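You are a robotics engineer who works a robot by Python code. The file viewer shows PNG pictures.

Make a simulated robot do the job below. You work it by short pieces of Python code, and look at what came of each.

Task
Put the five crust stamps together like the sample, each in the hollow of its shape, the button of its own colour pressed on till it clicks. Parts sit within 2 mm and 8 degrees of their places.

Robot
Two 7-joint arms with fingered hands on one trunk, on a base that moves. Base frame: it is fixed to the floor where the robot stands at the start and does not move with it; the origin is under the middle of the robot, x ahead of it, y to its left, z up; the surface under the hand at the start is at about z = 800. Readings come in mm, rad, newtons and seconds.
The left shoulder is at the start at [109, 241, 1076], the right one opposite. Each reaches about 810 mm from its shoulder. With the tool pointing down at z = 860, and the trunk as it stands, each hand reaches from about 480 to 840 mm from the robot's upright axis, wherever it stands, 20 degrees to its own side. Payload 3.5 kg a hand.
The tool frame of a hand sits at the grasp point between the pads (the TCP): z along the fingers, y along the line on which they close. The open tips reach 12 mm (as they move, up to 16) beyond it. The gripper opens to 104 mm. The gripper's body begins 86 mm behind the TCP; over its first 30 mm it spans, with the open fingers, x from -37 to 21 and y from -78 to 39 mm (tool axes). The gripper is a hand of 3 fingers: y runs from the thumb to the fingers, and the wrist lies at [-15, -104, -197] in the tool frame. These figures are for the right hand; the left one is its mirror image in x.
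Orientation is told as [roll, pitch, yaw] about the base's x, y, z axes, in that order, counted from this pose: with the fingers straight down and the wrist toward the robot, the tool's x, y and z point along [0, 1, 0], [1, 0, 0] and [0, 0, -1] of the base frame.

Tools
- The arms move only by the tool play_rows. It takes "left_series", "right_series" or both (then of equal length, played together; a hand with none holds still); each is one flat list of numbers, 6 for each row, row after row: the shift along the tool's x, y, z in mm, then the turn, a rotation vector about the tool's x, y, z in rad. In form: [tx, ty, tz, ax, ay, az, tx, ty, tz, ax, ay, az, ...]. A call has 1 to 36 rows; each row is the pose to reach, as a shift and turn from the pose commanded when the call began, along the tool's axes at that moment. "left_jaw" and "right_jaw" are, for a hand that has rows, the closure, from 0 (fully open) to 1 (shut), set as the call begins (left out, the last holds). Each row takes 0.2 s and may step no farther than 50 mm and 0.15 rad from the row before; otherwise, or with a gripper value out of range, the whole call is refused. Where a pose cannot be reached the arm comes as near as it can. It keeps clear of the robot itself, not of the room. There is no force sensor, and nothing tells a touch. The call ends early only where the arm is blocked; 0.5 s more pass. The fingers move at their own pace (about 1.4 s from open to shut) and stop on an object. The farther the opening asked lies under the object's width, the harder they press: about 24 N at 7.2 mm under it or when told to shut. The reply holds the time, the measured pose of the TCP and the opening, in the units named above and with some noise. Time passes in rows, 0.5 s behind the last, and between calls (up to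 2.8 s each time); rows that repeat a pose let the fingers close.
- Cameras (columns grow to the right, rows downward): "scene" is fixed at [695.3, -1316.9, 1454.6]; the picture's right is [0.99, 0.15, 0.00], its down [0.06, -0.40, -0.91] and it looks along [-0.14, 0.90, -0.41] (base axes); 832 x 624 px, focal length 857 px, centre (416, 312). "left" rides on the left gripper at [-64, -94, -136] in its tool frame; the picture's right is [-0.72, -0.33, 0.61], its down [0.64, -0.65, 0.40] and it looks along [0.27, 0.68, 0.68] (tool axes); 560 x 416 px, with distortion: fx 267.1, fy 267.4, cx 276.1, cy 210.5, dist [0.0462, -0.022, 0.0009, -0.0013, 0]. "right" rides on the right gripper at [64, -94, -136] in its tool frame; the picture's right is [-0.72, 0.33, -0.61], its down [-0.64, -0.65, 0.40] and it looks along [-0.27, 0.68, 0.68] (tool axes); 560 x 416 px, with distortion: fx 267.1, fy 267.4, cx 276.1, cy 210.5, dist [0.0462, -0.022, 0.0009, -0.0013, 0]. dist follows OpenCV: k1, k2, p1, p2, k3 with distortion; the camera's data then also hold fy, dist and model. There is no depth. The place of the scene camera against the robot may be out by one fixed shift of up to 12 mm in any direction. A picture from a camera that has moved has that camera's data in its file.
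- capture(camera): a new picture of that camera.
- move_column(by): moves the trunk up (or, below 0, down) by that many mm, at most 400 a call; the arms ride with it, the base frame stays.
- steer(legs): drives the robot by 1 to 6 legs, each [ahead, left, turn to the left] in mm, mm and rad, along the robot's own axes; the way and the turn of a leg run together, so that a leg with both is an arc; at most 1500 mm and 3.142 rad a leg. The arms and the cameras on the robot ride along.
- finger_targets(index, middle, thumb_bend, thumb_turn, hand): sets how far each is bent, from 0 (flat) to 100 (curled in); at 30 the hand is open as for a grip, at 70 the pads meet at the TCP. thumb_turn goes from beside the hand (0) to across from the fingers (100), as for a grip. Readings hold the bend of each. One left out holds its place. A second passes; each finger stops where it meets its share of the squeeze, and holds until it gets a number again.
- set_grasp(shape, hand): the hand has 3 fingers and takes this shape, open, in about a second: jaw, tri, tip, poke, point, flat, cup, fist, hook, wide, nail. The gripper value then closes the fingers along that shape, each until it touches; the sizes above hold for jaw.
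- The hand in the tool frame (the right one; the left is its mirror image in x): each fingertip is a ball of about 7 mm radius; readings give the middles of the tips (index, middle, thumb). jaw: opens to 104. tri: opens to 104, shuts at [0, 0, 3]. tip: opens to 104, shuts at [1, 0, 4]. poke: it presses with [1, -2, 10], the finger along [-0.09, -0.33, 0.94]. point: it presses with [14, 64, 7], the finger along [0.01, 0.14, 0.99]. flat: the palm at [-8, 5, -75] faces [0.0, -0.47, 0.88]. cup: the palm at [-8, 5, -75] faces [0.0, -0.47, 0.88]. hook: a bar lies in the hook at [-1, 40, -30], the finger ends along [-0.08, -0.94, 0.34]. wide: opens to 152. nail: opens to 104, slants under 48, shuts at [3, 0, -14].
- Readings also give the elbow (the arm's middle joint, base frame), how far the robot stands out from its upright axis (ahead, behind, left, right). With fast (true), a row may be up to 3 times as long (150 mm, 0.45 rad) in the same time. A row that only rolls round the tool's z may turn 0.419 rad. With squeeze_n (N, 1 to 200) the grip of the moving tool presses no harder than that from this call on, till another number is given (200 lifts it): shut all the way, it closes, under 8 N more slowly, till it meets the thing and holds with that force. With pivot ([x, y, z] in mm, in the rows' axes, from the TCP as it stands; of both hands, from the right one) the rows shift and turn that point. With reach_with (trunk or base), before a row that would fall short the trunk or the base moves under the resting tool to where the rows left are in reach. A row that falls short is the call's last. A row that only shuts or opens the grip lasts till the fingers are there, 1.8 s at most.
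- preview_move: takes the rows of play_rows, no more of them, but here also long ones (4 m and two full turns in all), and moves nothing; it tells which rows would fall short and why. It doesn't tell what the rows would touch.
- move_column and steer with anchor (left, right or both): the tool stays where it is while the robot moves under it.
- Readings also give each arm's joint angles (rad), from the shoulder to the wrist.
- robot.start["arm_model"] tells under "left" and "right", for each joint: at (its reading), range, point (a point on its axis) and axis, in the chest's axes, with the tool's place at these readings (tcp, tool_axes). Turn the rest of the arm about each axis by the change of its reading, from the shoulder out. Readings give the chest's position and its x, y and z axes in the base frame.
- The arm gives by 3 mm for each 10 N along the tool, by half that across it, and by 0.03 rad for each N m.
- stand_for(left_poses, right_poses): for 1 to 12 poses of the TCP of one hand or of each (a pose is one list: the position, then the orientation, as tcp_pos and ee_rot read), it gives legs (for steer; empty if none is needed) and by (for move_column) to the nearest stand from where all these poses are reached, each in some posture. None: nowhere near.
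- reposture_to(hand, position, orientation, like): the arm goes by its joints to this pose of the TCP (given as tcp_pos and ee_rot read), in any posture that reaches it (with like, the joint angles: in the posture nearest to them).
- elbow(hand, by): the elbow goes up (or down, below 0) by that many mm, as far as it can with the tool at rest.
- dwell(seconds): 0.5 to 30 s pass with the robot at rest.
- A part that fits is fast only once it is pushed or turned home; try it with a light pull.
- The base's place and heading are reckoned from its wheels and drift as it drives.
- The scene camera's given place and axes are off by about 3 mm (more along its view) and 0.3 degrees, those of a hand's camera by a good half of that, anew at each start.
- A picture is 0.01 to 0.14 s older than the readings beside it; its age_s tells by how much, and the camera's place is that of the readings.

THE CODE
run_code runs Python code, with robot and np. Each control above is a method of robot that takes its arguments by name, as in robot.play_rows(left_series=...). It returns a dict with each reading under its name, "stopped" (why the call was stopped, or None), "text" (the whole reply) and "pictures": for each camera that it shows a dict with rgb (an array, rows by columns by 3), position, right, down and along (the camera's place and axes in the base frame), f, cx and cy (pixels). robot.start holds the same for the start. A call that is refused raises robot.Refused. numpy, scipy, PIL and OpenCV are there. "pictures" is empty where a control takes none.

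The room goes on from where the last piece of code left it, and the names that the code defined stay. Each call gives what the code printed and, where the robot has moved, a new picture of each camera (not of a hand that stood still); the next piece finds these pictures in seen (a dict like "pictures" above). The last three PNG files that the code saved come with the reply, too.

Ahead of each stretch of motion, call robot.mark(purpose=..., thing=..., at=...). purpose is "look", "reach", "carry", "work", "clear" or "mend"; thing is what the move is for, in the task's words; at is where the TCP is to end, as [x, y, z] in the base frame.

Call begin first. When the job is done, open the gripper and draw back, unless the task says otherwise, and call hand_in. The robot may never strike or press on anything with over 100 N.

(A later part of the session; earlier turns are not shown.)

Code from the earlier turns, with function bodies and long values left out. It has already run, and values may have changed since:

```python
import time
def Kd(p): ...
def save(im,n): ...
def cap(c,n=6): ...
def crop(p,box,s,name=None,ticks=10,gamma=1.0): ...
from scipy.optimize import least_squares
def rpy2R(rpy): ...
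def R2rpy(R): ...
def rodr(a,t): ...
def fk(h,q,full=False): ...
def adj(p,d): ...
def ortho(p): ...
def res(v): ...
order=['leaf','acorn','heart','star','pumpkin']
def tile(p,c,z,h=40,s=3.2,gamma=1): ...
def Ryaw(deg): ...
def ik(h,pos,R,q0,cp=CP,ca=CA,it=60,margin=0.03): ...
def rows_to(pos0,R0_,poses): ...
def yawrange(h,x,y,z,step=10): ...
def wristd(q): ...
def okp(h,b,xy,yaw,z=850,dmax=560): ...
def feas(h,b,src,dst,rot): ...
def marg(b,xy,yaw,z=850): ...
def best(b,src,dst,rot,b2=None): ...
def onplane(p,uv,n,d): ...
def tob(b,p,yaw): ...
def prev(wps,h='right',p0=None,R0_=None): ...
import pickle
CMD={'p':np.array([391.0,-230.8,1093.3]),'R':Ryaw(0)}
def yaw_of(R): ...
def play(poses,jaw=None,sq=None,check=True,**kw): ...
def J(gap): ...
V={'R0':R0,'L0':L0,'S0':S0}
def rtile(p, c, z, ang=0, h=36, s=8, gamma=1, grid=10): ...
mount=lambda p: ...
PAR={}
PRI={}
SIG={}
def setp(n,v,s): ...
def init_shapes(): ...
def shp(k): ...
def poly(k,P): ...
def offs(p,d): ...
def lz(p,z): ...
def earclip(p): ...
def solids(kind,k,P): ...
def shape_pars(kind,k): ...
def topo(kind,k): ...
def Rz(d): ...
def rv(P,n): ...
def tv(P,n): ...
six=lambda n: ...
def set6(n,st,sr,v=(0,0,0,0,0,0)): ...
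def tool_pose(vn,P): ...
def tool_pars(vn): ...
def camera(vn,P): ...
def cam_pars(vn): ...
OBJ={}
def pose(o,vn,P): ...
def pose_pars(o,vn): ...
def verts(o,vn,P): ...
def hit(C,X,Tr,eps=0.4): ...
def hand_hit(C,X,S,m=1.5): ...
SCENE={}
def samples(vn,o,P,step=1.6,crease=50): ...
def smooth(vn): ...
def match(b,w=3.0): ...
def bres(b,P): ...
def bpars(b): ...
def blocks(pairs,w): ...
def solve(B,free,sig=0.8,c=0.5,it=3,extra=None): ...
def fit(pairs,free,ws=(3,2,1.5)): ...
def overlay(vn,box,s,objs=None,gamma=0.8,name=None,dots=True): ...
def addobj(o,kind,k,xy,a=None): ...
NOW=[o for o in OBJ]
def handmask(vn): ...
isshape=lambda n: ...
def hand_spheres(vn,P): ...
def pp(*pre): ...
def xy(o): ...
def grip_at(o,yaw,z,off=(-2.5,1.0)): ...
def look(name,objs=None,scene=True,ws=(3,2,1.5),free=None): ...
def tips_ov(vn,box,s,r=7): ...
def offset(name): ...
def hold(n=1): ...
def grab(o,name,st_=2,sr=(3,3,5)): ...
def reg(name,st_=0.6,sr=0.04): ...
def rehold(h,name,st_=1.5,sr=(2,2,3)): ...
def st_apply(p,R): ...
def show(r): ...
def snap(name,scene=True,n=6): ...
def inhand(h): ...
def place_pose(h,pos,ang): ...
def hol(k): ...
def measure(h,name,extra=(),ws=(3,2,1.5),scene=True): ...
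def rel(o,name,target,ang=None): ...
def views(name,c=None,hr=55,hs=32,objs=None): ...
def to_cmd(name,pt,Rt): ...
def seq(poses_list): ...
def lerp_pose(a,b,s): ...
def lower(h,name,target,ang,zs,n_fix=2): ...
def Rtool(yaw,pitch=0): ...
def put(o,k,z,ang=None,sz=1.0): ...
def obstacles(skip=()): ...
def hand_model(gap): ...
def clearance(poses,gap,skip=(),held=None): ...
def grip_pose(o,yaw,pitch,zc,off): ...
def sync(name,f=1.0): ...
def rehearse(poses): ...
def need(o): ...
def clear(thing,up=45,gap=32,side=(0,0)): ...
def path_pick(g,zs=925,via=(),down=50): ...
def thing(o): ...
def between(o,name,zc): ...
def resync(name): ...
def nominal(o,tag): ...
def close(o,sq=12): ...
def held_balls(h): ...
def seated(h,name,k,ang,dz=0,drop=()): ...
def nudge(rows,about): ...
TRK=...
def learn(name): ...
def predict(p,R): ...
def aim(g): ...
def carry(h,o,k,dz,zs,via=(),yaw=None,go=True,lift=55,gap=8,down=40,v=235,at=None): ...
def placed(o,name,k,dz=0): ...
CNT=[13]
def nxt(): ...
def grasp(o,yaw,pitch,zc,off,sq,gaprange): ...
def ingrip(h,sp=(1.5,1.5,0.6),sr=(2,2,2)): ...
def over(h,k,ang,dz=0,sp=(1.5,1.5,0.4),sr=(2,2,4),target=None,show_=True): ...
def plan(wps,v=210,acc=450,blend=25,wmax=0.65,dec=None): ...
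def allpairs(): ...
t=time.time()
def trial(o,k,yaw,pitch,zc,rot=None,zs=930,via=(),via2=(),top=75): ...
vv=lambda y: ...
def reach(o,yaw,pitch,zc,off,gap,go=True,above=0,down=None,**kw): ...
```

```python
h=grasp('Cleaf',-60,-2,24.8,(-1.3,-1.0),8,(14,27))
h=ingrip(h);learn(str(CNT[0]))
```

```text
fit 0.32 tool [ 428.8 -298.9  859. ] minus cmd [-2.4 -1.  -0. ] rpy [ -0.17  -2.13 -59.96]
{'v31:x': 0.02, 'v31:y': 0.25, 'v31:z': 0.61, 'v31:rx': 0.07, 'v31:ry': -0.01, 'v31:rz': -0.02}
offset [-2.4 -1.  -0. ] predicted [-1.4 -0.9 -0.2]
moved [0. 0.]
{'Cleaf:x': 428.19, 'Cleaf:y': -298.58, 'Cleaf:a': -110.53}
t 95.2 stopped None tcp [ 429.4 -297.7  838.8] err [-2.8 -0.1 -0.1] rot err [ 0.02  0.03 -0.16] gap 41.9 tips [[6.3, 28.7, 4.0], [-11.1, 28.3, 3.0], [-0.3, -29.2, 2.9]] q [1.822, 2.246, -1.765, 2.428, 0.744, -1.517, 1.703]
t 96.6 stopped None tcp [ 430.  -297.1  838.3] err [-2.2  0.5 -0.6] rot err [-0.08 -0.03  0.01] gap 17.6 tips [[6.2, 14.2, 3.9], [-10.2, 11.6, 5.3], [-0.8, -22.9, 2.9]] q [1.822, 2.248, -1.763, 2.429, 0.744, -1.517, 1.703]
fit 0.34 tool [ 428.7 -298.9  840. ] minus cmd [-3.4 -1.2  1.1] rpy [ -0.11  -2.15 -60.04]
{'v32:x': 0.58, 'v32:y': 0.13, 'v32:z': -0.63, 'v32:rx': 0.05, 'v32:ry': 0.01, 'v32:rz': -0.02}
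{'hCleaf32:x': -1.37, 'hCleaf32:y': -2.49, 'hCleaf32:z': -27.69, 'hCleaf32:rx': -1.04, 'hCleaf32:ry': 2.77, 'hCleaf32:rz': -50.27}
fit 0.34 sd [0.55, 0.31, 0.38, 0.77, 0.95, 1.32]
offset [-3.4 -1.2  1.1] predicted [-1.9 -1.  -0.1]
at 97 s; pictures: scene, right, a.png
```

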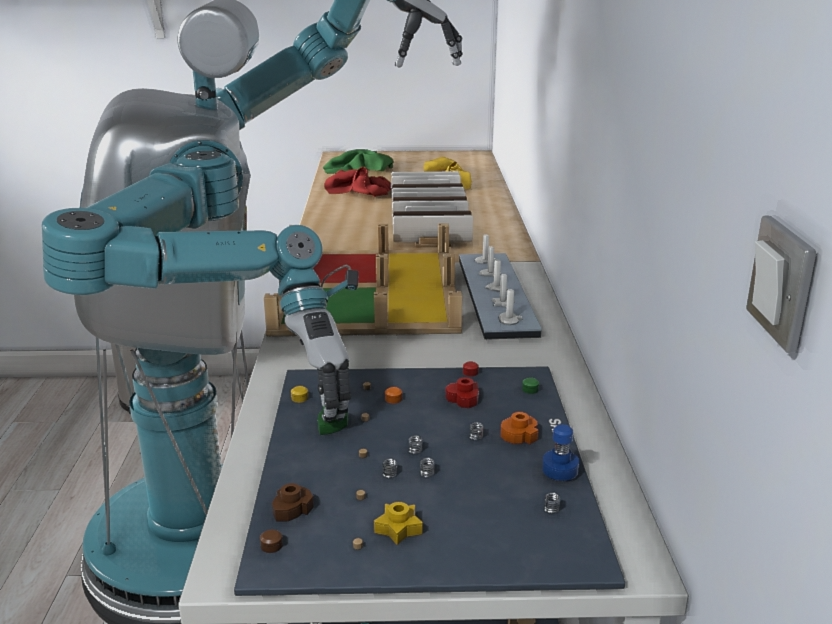

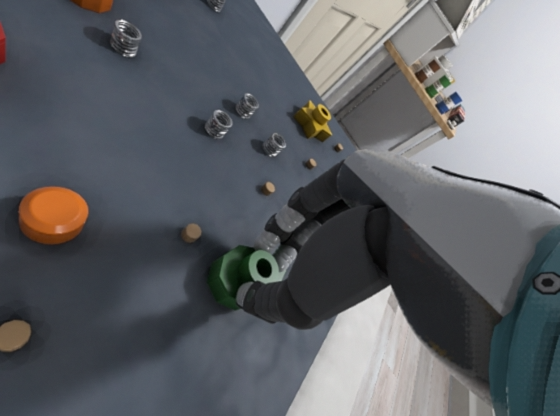

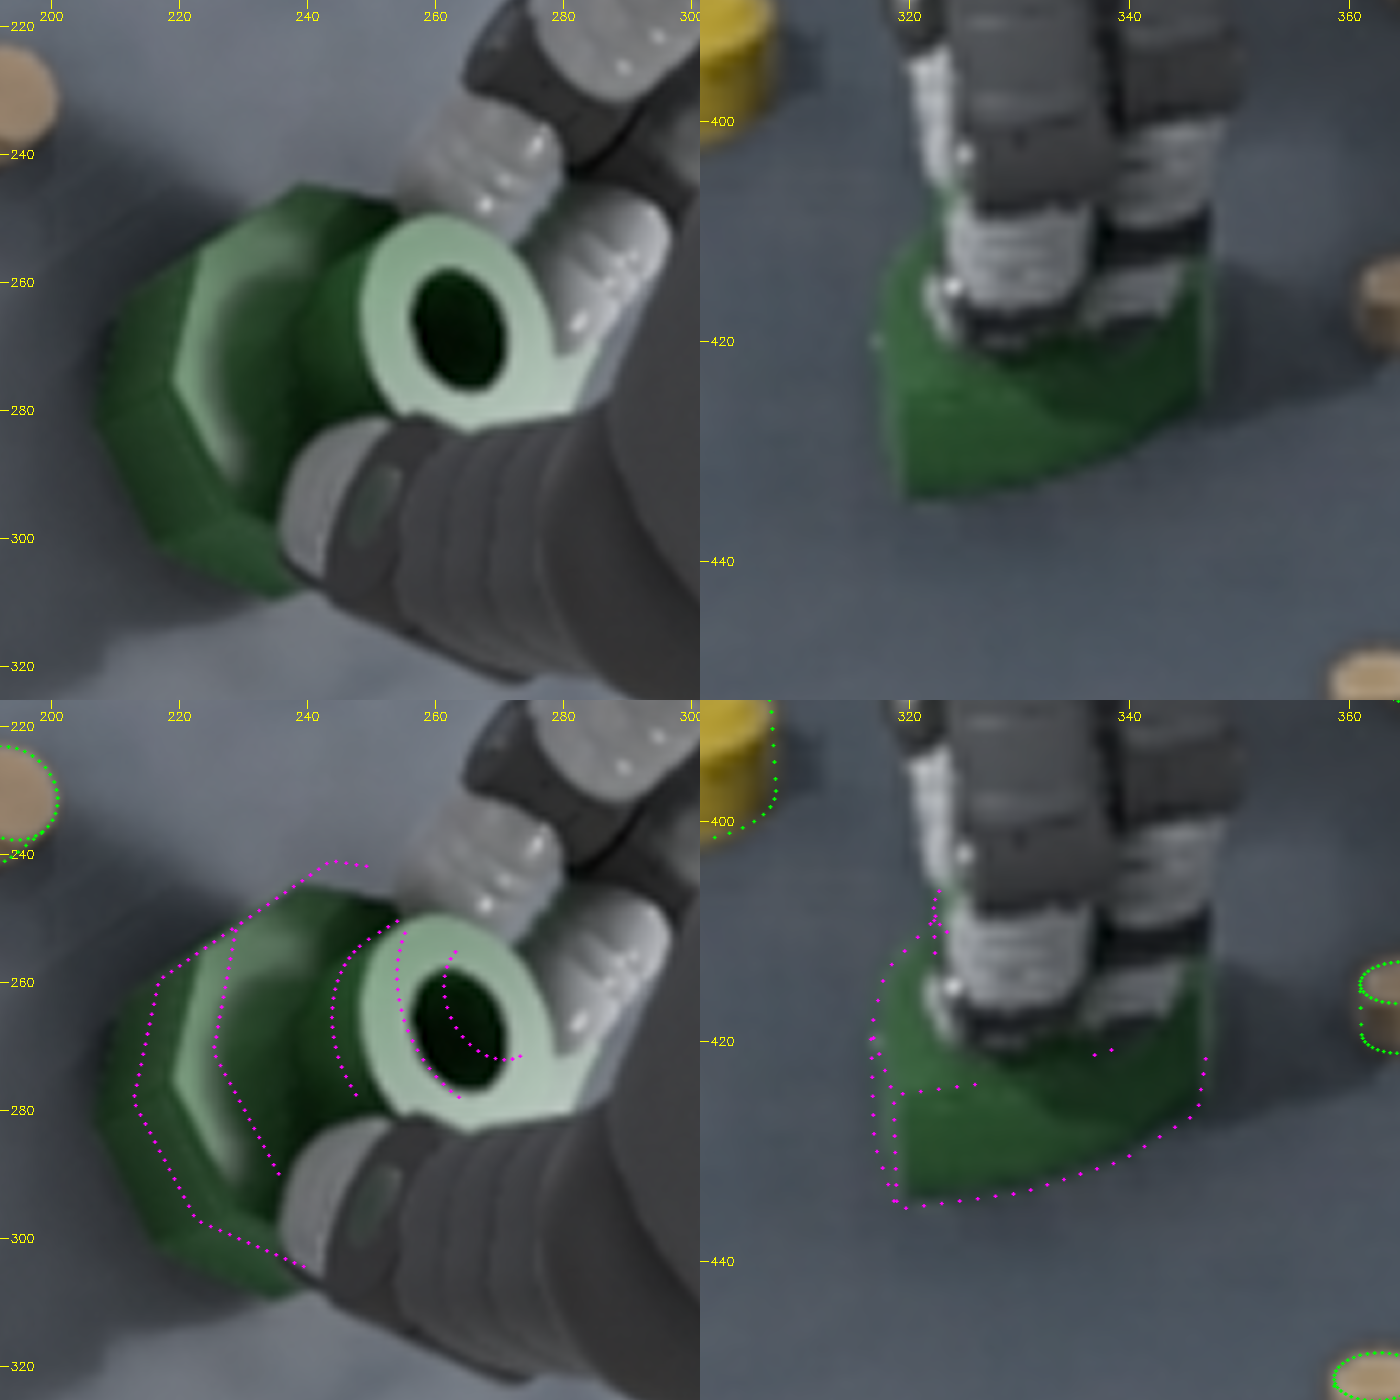

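```python
def hand_hit(C,X,S,m=1.2):
    if len(S)==0 or len(X)==0: return np.zeros(len(X),bool)
    D=C-X;L=np.linalg.norm(D,axis=1);D=D/L[:,None];w=S[None,:,:3]-X[:,None];tt=(w*D[:,None]).sum(-1);t=np.clip(tt,0,L[:,None]-30)
    return ((np.linalg.norm(w-t[...,None]*D[:,None],axis=-1)<S[:,3]+m)&(tt>-2)).any(1)
def from_tips(h,name):
    T_=np.array(V['R'+name]['read']['right_fingertips']);r_={'P':6,'C':12,'S':9,'B':12.5}[OBJ[h][0]]+6
    c=least_squares(lambda c:np.r_[np.linalg.norm(T_[:,:2]-c,axis=1)-r_,0.3*(c[0]+1.5)],[-1.5,-2]).x
    t,R=inhand(h);cur=t+R[:,2]*(t[2]-3.5);PAR[h+':x']+=c[1]-cur[1];PAR[h+':y']+=c[0]-cur[0];PRI[h+':x']=PAR[h+':x'];PRI[h+':y']=PAR[h+':y'];print('axis from tips',c.round(1))
def ingrip(h,sp=(2.5,2.5,0.8),sr=(2,2,6)):
    name=nxt();look(name);h=rehold(h,name,sp,sr);from_tips(h,name);measure(h,name,ws=(5,4,3,2,1.5));views(name,tool_pose('R'+name,PAR)[0]+[0,0,-8]);return h
for n,v,s_ in zip(six(h+':'),(-1.9,-1.3,-28.9,0,2,-50.5),(2.5,2.5,0.8,2,2,6)):setp(n,v,s_)
from_tips(h,'32');measure(h,'32',ws=(5,4,3,2,1.5));views('32',tool_pose('R32',PAR)[0]+[0,0,-8])
rel(h,'32',np.r_[xy('Cleaf'),PAR['zmat']],PAR['Cleaf:a'])
```

```text
axis from tips [-0.1 -3.7]
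{'hCleaf32:x': -5.41, 'hCleaf32:y': -0.78, 'hCleaf32:z': -29.33, 'hCleaf32:rx': -0.29, 'hCleaf32:ry': 2.14, 'hCleaf32:rz': -50.63}
fit 0.31 sd [0.36, 0.26, 0.32, 0.46, 0.57, 0.8]
hCleaf32 off [-2.32  2.98 -0.29] lean xy deg [0.34 0.21] turn -0.14
at 97 s; pictures: a.png
```

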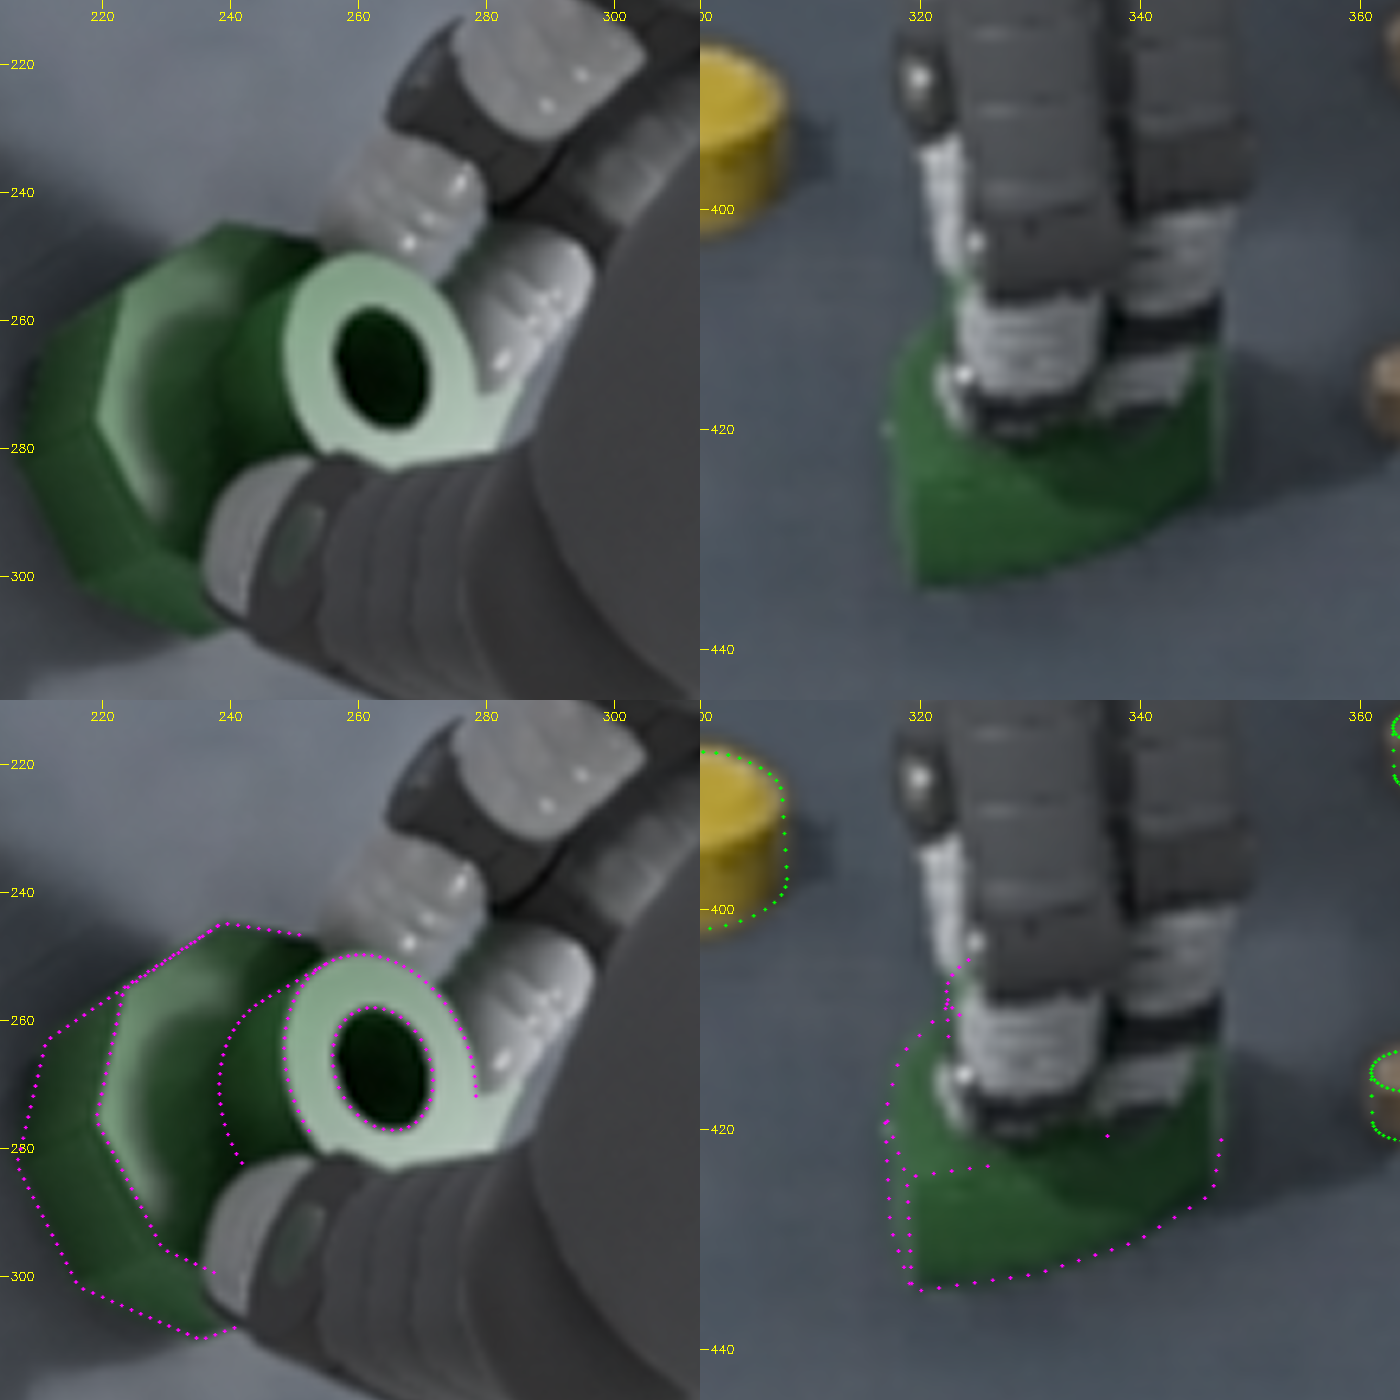

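```python
def stem(k,z=None):
    p,R=pose('tP'+k,None,PAR);q=p+R[:,2]*50;return np.r_[q[:2],PAR['ztray']]
def carry(h,o,k,dz,zs,via=(),yaw=None,go=True,lift=40,gap=8,down=30,v=235,ang=None):
    a0=np.degrees(np.arctan2(*(CMD['R']@inhand(h)[1])[1::-1,0]))
    if OBJ[h][0]=='C':
        ang=(PAR['tray:a']+PAR['tP'+k+':rz'])/2
        if k=='star': ang=ang+72*np.round(((a0+(0 if yaw is None else yaw-yaw_of(CMD['R']))-ang))/72)
    else: ang=a0+yaw-yaw_of(CMD['R'])
    g=aim(place_pose(h,stem(k)+[0,0,dz],ang));a=(CMD['p'],CMD['R']);vv=g[0]-a[0];vv[2]=0;vv/=np.linalg.norm(vv)
    vi=list(via);v1=vv if not vi else np.r_[np.array(vi[0][0][:2])-a[0][:2],0];v1=v1/np.linalg.norm(v1);v2=vv if not vi else np.r_[g[0][:2]-np.array(vi[-1][0][:2]),0];v2=v2/np.linalg.norm(v2)
    top=g[0][2]+down
    w=[(a[0]+[0,0,lift],a[1]),(np.r_[a[0][:2]+40*v1[:2],zs],lerp_pose(a,g,0.03)[1])]+vi+[(np.r_[g[0][:2]-40*v2[:2],top+4],lerp_pose(a,g,0.97)[1]),(g[0]+[0,0,down],g[1]),g]
    ps=plan(w,v=v,acc=300,blend=25);c=clearance([(p+predict(p,R),R) for p,R in ps],gap,held=held_balls(h),skip=('tP'+k,'tC'+k,'tS'+k));print(len(ps),'place yaw',round(yaw_of(g[1])),c)
    if not go: print(rehearse(ps));return ang
    assert c[0][1]>=3
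    robot.mark(purpose='carry',thing=thing(o),at=(g[0]-[0,0,dz-{'C':0,'S':29,'B':46}[o[0]]]).round(1).tolist());play(ps);return ang
def over(h,k,ang,sp=(1.5,1.5,0.5),sr=(2,2,6),ws=(4,3,2,1.5),lrn=True):
    name=nxt();snap(name);reg(name);h=rehold(h,name,sp,sr)
    fit([('R'+name,o) for o in NOW],lambda n:n.startswith('v'+name+':'),(3,2))
    measure(h,name,ws=ws);rel(h,name,stem(k),ang)
    if lrn: learn(name)
    else: print('offset',offset(name)[0].round(1))
    views(name,tool_pose('R'+name,PAR)[0]+[0,0,-20],hr=60);return h,name
ang=carry(h,'Cleaf','leaf',53,915,via=[((590,-120,930),Rtool(-25,-2))],gap=20)
h,nm=over(h,'leaf',ang)
```

```text
27 place yaw 62 [('G1', 13), ('frame', 23), ('tPheart', 31), ('tPacorn', 31)]
t 102.4 stopped None tcp [594.2 376.5 901. ] err [-2.4  0.8  1. ] rot err [-0.12 -0.14 -0.16] gap 14.4 tips [[6.9, 12.6, 4.6], [-10.4, 10.6, 3.7], [-0.7, -19.7, 3.0]] q [1.789, 0.346, -1.457, 1.309, 1.316, -1.007, 0.323]
{'hCleaf33:x': -4.28, 'hCleaf33:y': -0.4, 'hCleaf33:z': -29.6, 'hCleaf33:rx': -2.81, 'hCleaf33:ry': 1.18, 'hCleaf33:rz': -54.11}
fit 0.23 sd [0.23, 0.21, 0.32, 0.58, 0.55, 0.95]
hCleaf33 off [ 0.22  1.18 53.32] lean xy deg [-2.86  0.43] turn -3.61
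offset [-3.6  1.1  1.4] predicted [-3.5  1.1  0.9]
at 102 s; pictures: scene, right, a.png
```

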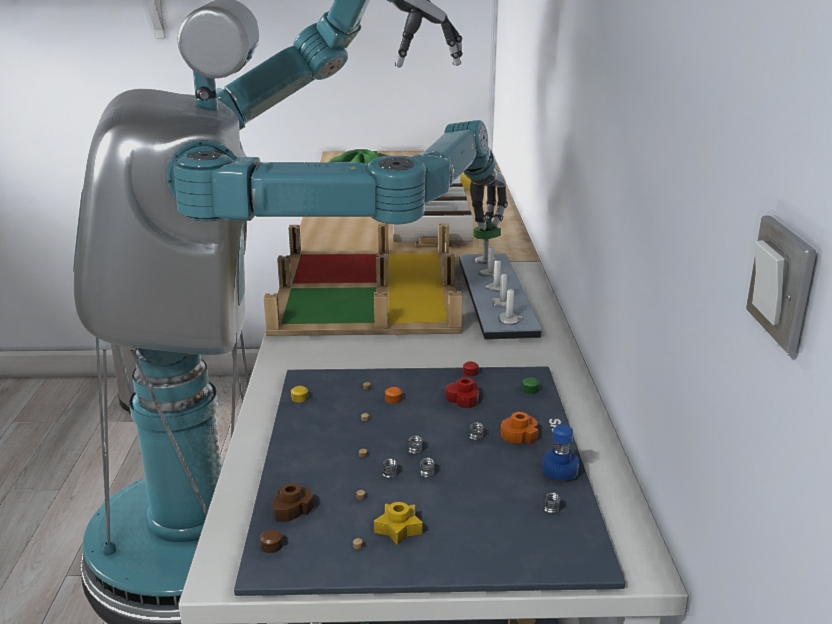

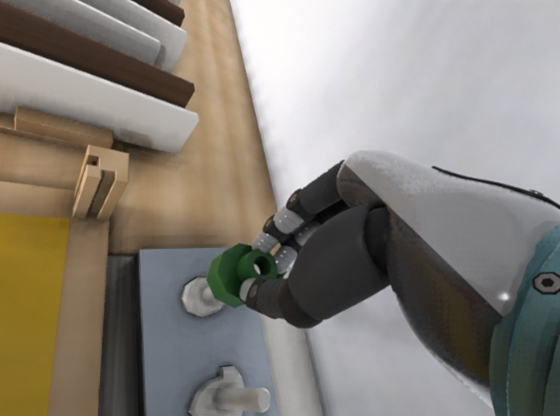

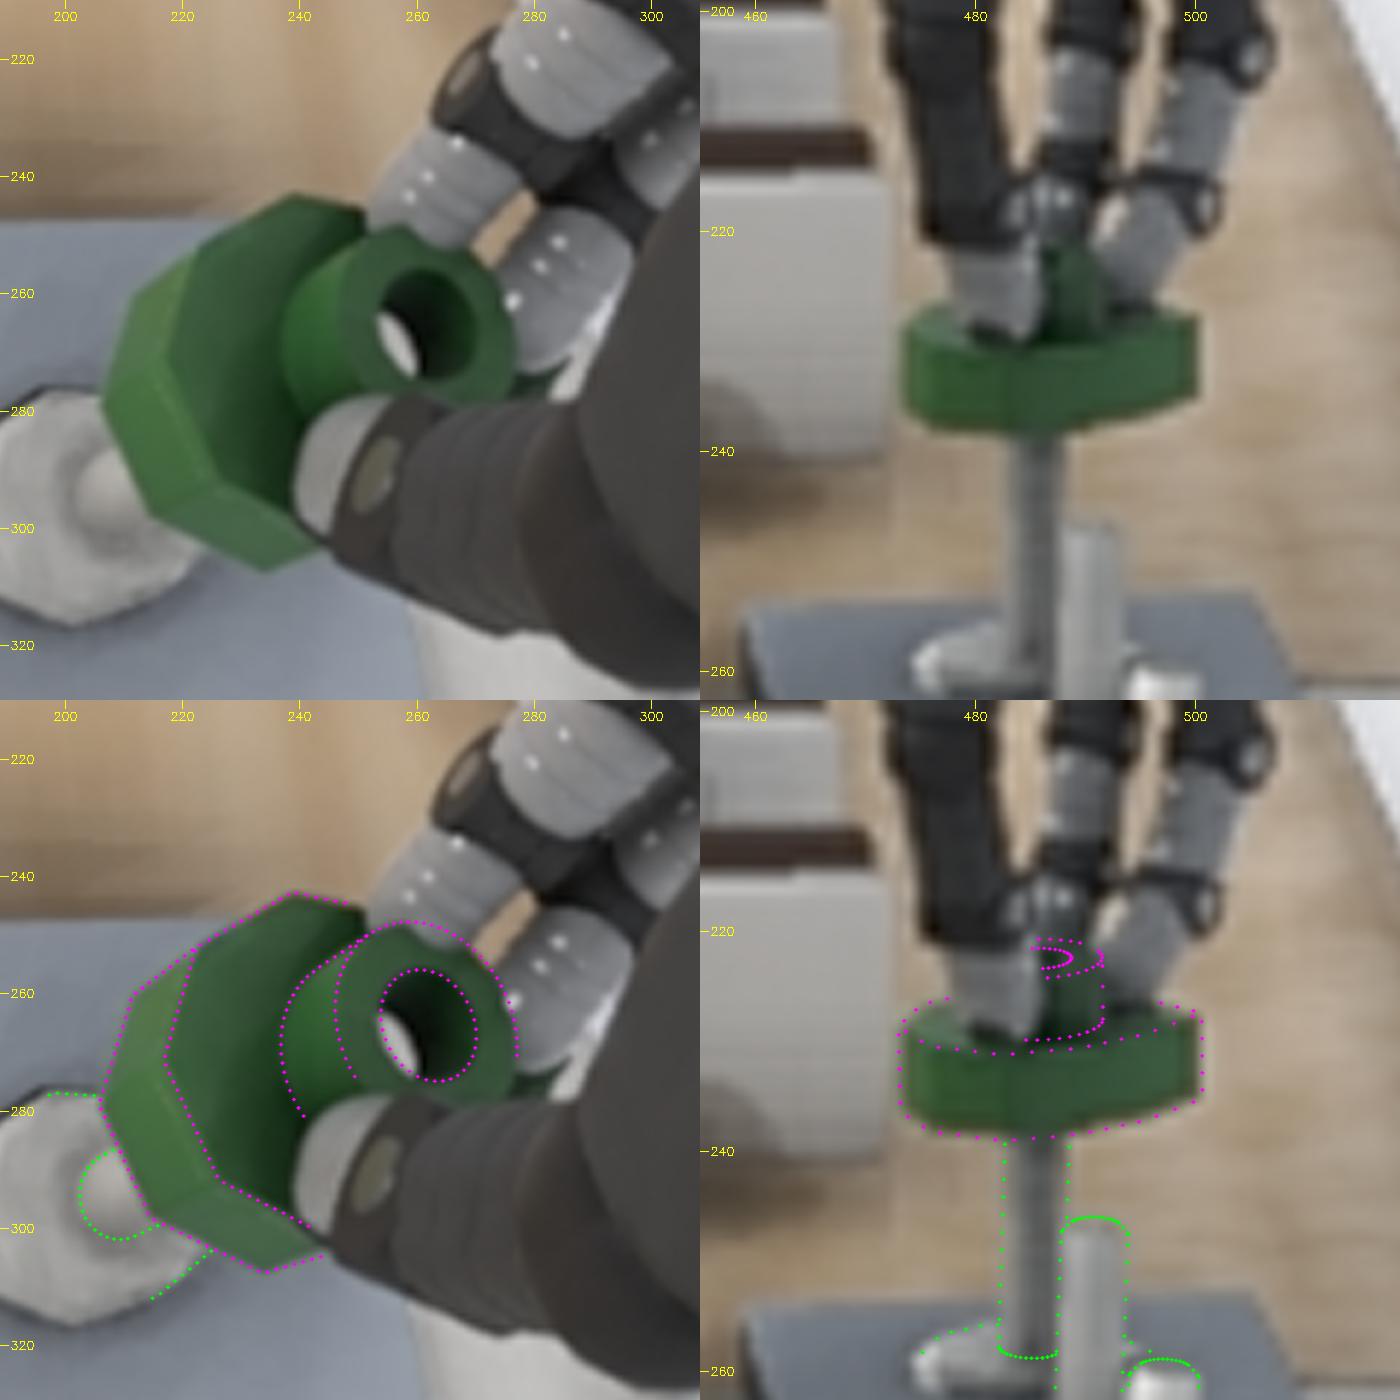

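```python
r=play(lower(h,nm,stem('leaf'),ang,[51,48,45,42.5,40,37,34],n_fix=2),sq=6)
h,nm=over(h,'leaf',ang,sp=(1.5,1.5,1.5),lrn=False)
```

```text
t 104.0 stopped None tcp [594.8 373.4 880.8] err [-2.9 -1.   0.2] rot err [ 0.1  -0.15 -0.27] gap 12.7 tips [[5.5, 13.5, 4.3], [-10.4, 10.6, 3.7], [-0.7, -19.7, 3.0]] q [1.737, 0.344, -1.428, 1.25, 1.395, -0.984, 0.182]
{'hCleaf34:x': -3.79, 'hCleaf34:y': -0.25, 'hCleaf34:z': -29.8, 'hCleaf34:rx': -2.84, 'hCleaf34:ry': -0.23, 'hCleaf34:rz': -56.69}
fit 0.26 sd [0.31, 0.25, 0.45, 0.67, 0.57, 1.03]
hCleaf34 off [-0.16 -0.23 33.74] lean xy deg [-0.72 -1.54] turn -2.66
offset [-3.9  0.2  1.4]
at 104 s; pictures: scene, right, a.png
```

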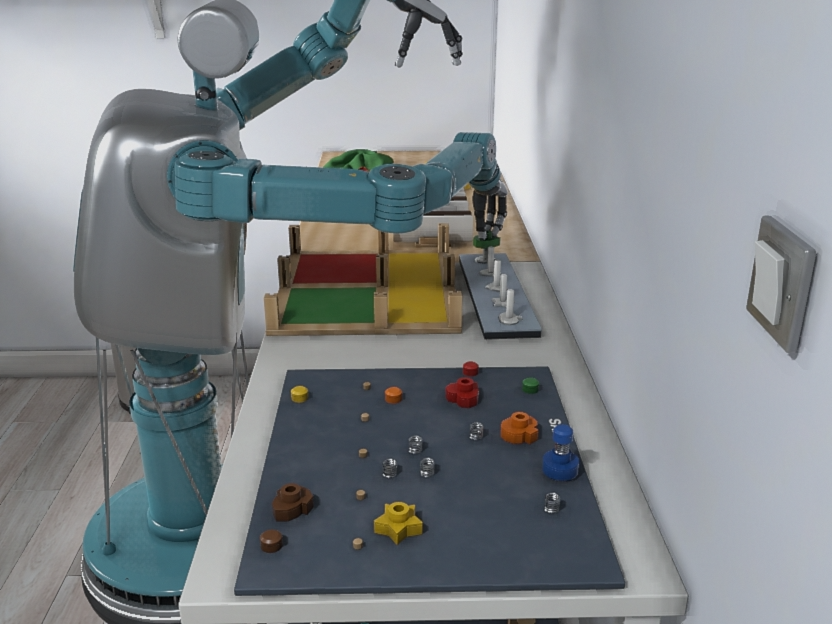

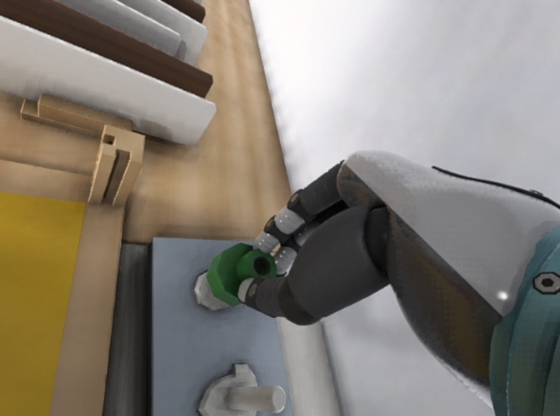

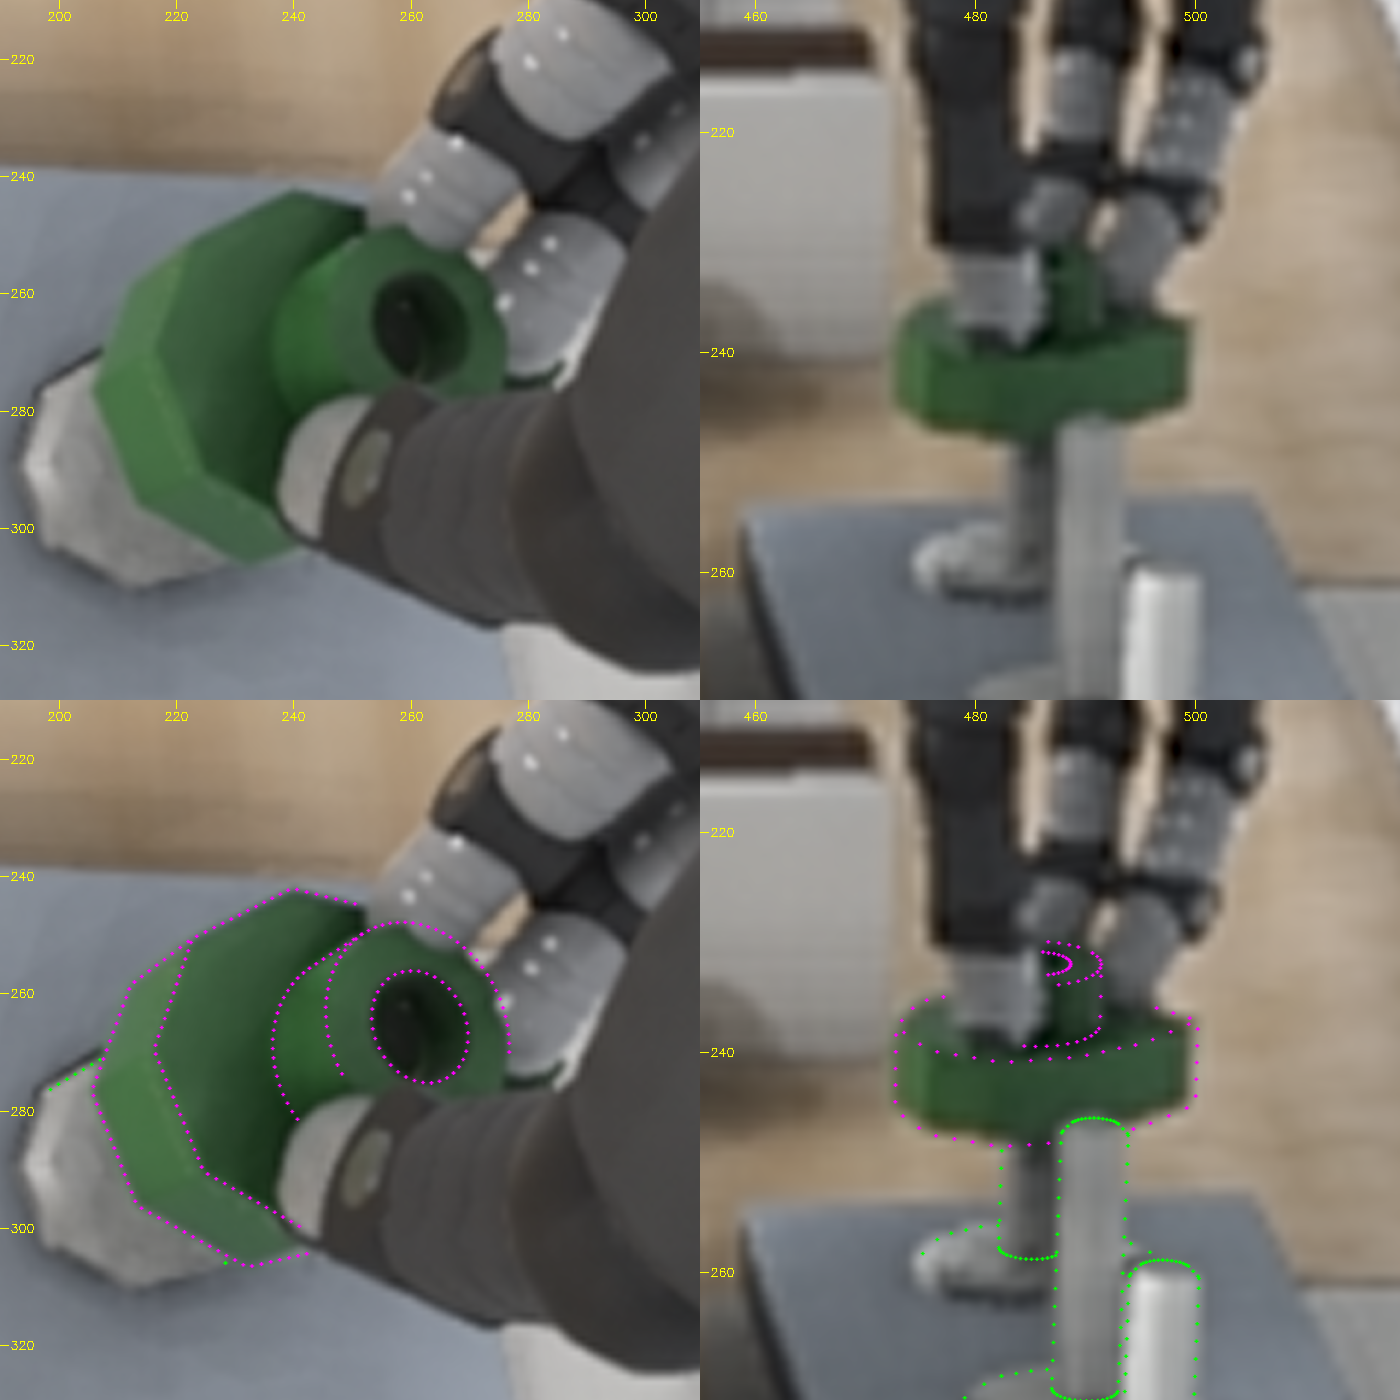

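```python
r=play(lower(h,nm,stem('leaf'),ang+1.5,[30,23,15,9,5.5,3,1,-0.7],n_fix=3))
h,nm=over(h,'leaf',ang,sp=(1.5,1.5,1.5),lrn=False)
```

```text
t 105.8 stopped None tcp [595.4 374.2 848.8] err [-2.6 -1.5  2.7] rot err [ 0.17 -0.03 -0.01] gap 12.7 tips [[5.5, 13.5, 4.3], [-10.4, 10.6, 3.7], [-0.7, -19.7, 3.0]] q [1.679, 0.307, -1.417, 1.157, 1.443, -0.976, 0.019]
{'hCleaf35:x': -3.64, 'hCleaf35:y': -0.12, 'hCleaf35:z': -30.09, 'hCleaf35:rx': -2.5, 'hCleaf35:ry': -0.43, 'hCleaf35:rz': -56.96}
fit 0.32 sd [0.49, 0.39, 0.57, 0.9, 0.83, 1.92]
hCleaf35 off [-0.24 -0.38  1.68] lean xy deg [ 0.29 -0.39] turn 1.34
offset [-4.  -0.4  4.1]
at 106 s; pictures: scene, right, a.png
```

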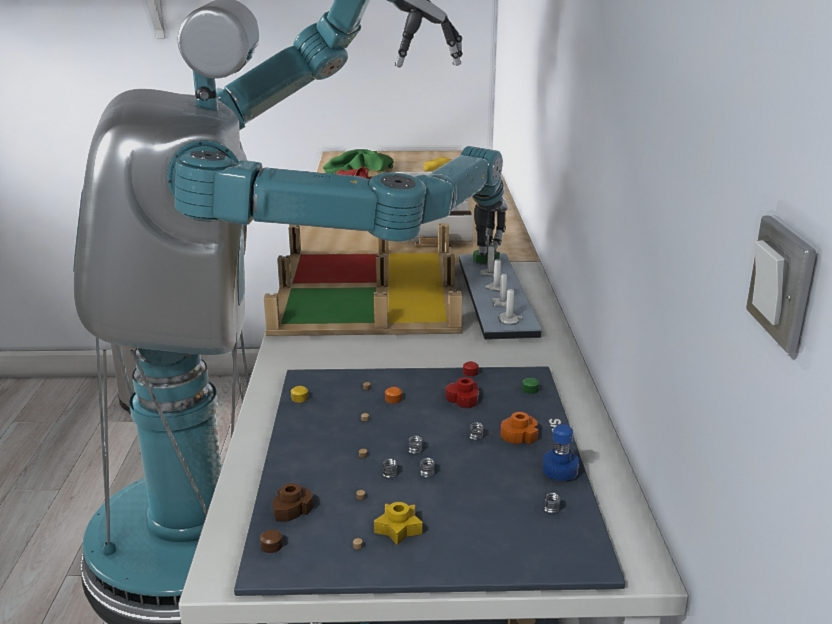

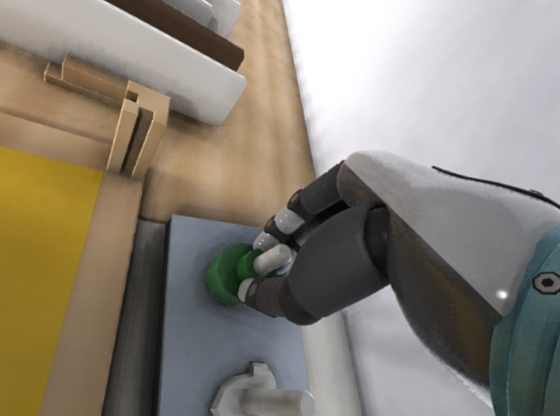

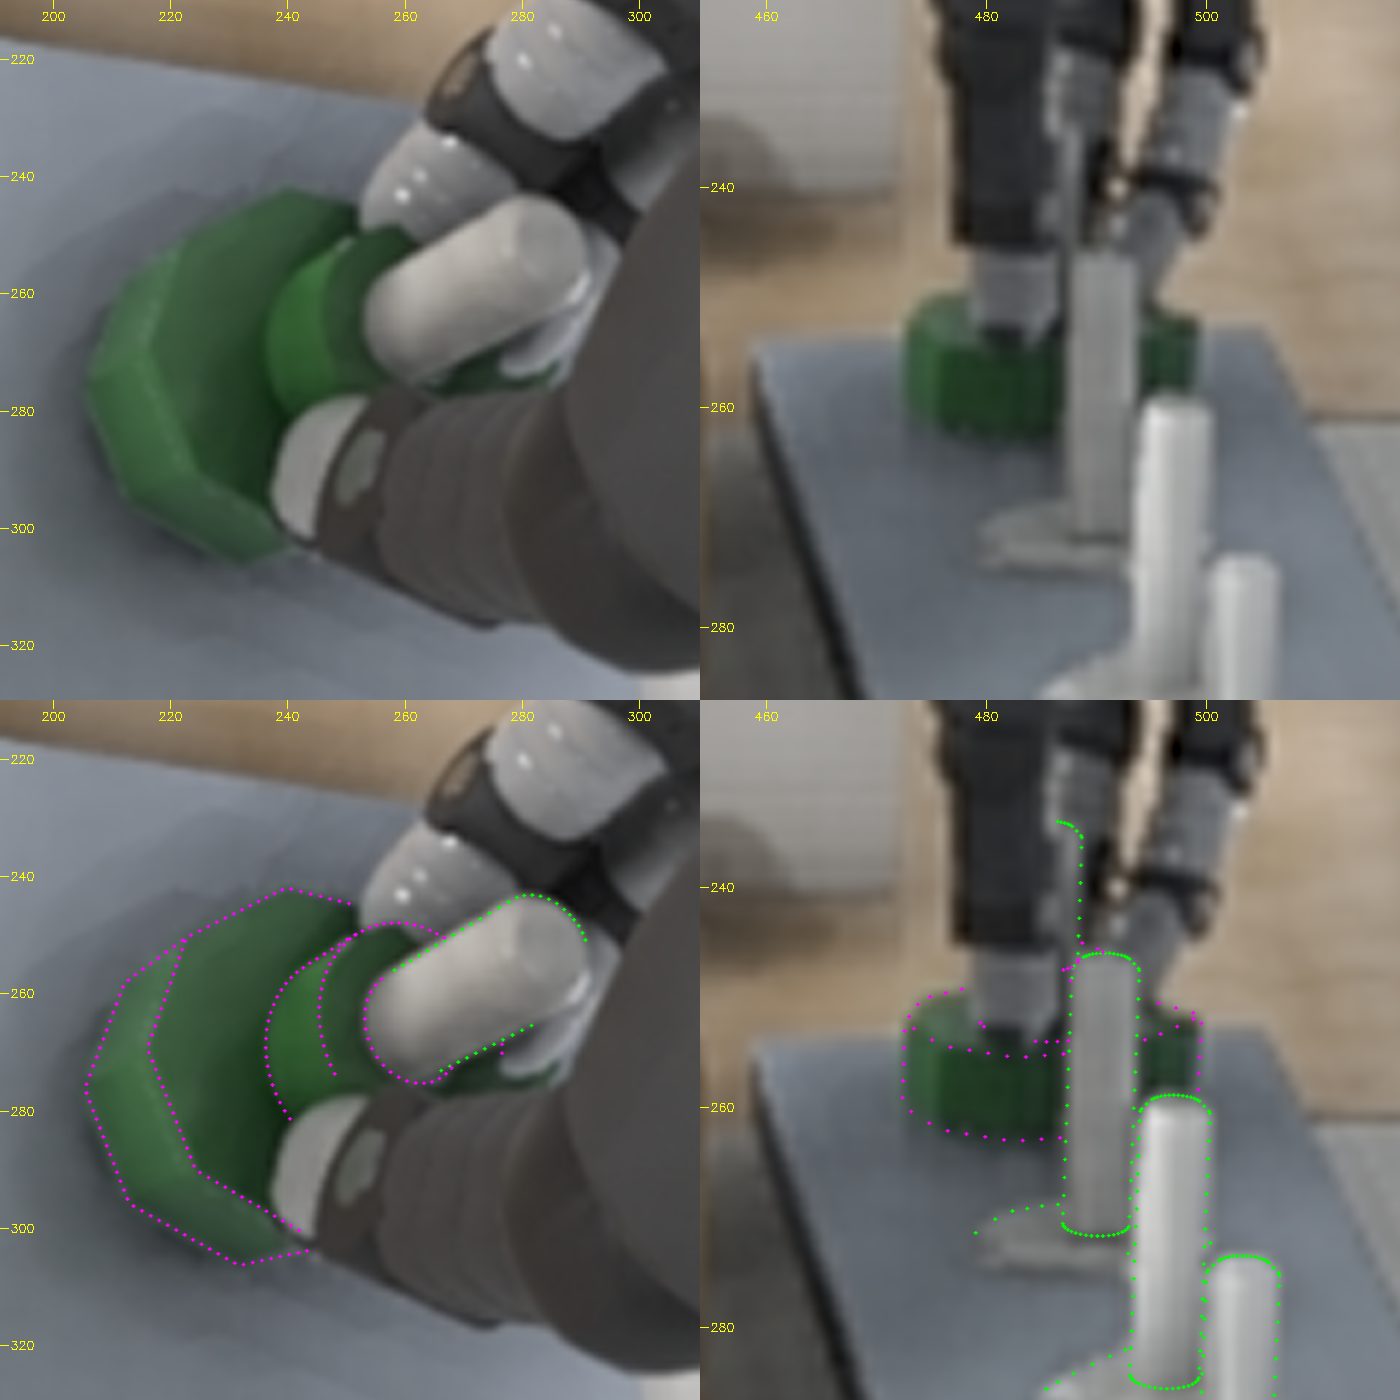

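```python
put('Cleaf','leaf',0.5,ang,sz=1.5)
def onstem(o,k):
    s_=stem(k);setp(o+':x',s_[0],0.35);setp(o+':y',s_[1],0.35)
onstem('tCleaf','leaf')
r=clear('leaf cutter',up=55,gap=42)
placed('tCleaf',nxt(),'leaf')
```

```text
t 108.4 stopped None tcp [594.  376.3 903.6] err [-4.   0.7  2.5] rot err [ 0.17 -0.03 -0.01] gap 42.6 tips [[6.0, 27.8, 3.2], [-11.5, 28.7, 4.6], [-0.6, -29.0, 3.3]] q [1.775, 0.304, -1.398, 1.159, 1.499, -1.058, 0.035]
fit 0.2 tool [593.1 376.6 903.8] minus cmd [-4.9  0.9  2.7] rpy [ 3.02  0.23 70.05]
{'v36:x': 0.21, 'v36:y': -0.43, 'v36:z': -0.3, 'v36:rx': 0.0, 'v36:ry': -0.0, 'v36:rz': -0.0}
{'tCleaf:x': 591.57, 'tCleaf:y': 372.45, 'tCleaf:z': 818.04, 'tCleaf:rx': 0.01, 'tCleaf:ry': -0.26, 'tCleaf:rz': 11.72}
fit 0.28 sd [0.24, 0.22, 0.36, 0.47, 0.47, 1.47]
tCleaf off [ 0.15 -0.92 -0.39] lean xy deg [-0.26 -0.01] turn -0.76
offset [-4.9  0.9  2.7] predicted [-3.6  1.1  1. ]
at 108 s; pictures: scene, right, a.png
```

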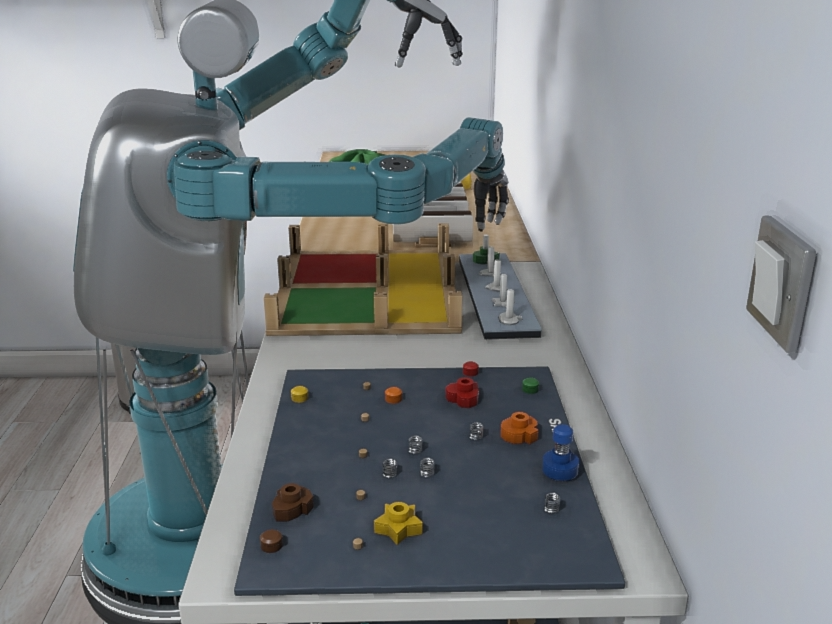

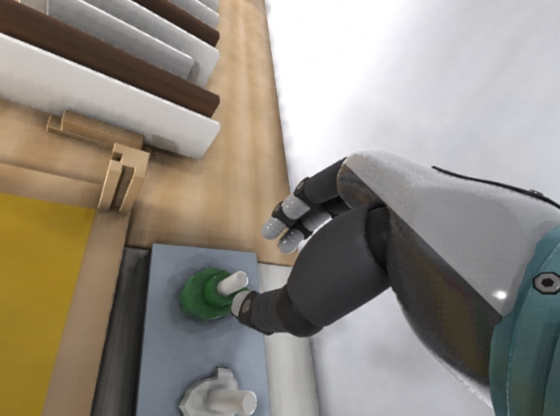

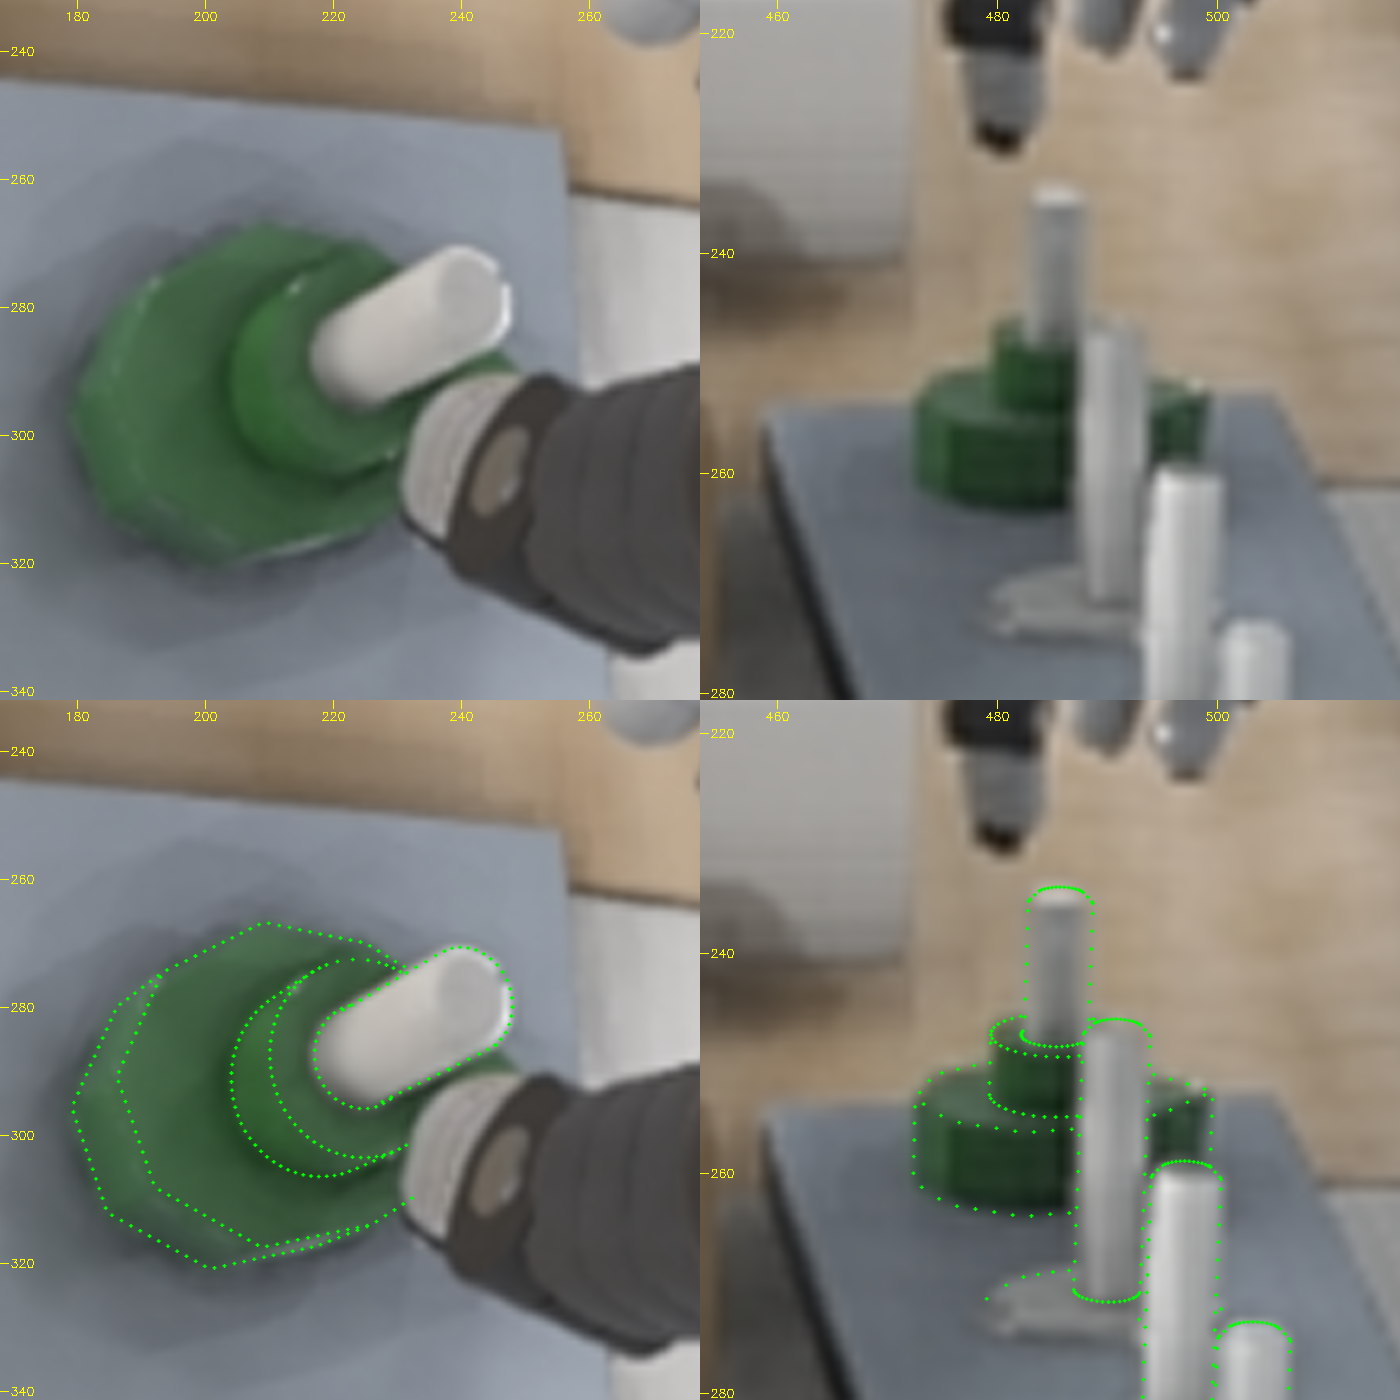

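```python
reach('Cacorn',20,-1,24.3,(-1.3,-3.5),42,above=20,zs=920,via=[((590,-130,910),Rtool(35,-1))],go=False)
r=reach('Cacorn',20,-1,24.3,(-1.3,-3.5),42,above=20,zs=920,via=[((590,-130,910),Rtool(35,-1))])
```

```text
28 [('Cacorn', 13), ('tPleaf', 24), ('frame', 26), ('tPheart', 33)]
every row is in reach
28 [('Cacorn', 13), ('tPleaf', 24), ('frame', 26), ('tPheart', 33)]
t 114.3 stopped None tcp [ 427.5 -486.4  857.4] err [-2.4  0.4 -0.2] rot err [-0.23  0.08  0.22] gap 42.6 tips [[6.0, 27.8, 3.2], [-11.5, 28.7, 4.6], [-0.6, -29.0, 3.3]] q [1.977, 2.199, -1.634, 1.119, 2.046, -1.262, -1.121]
at 114 s; pictures: scene, right
```

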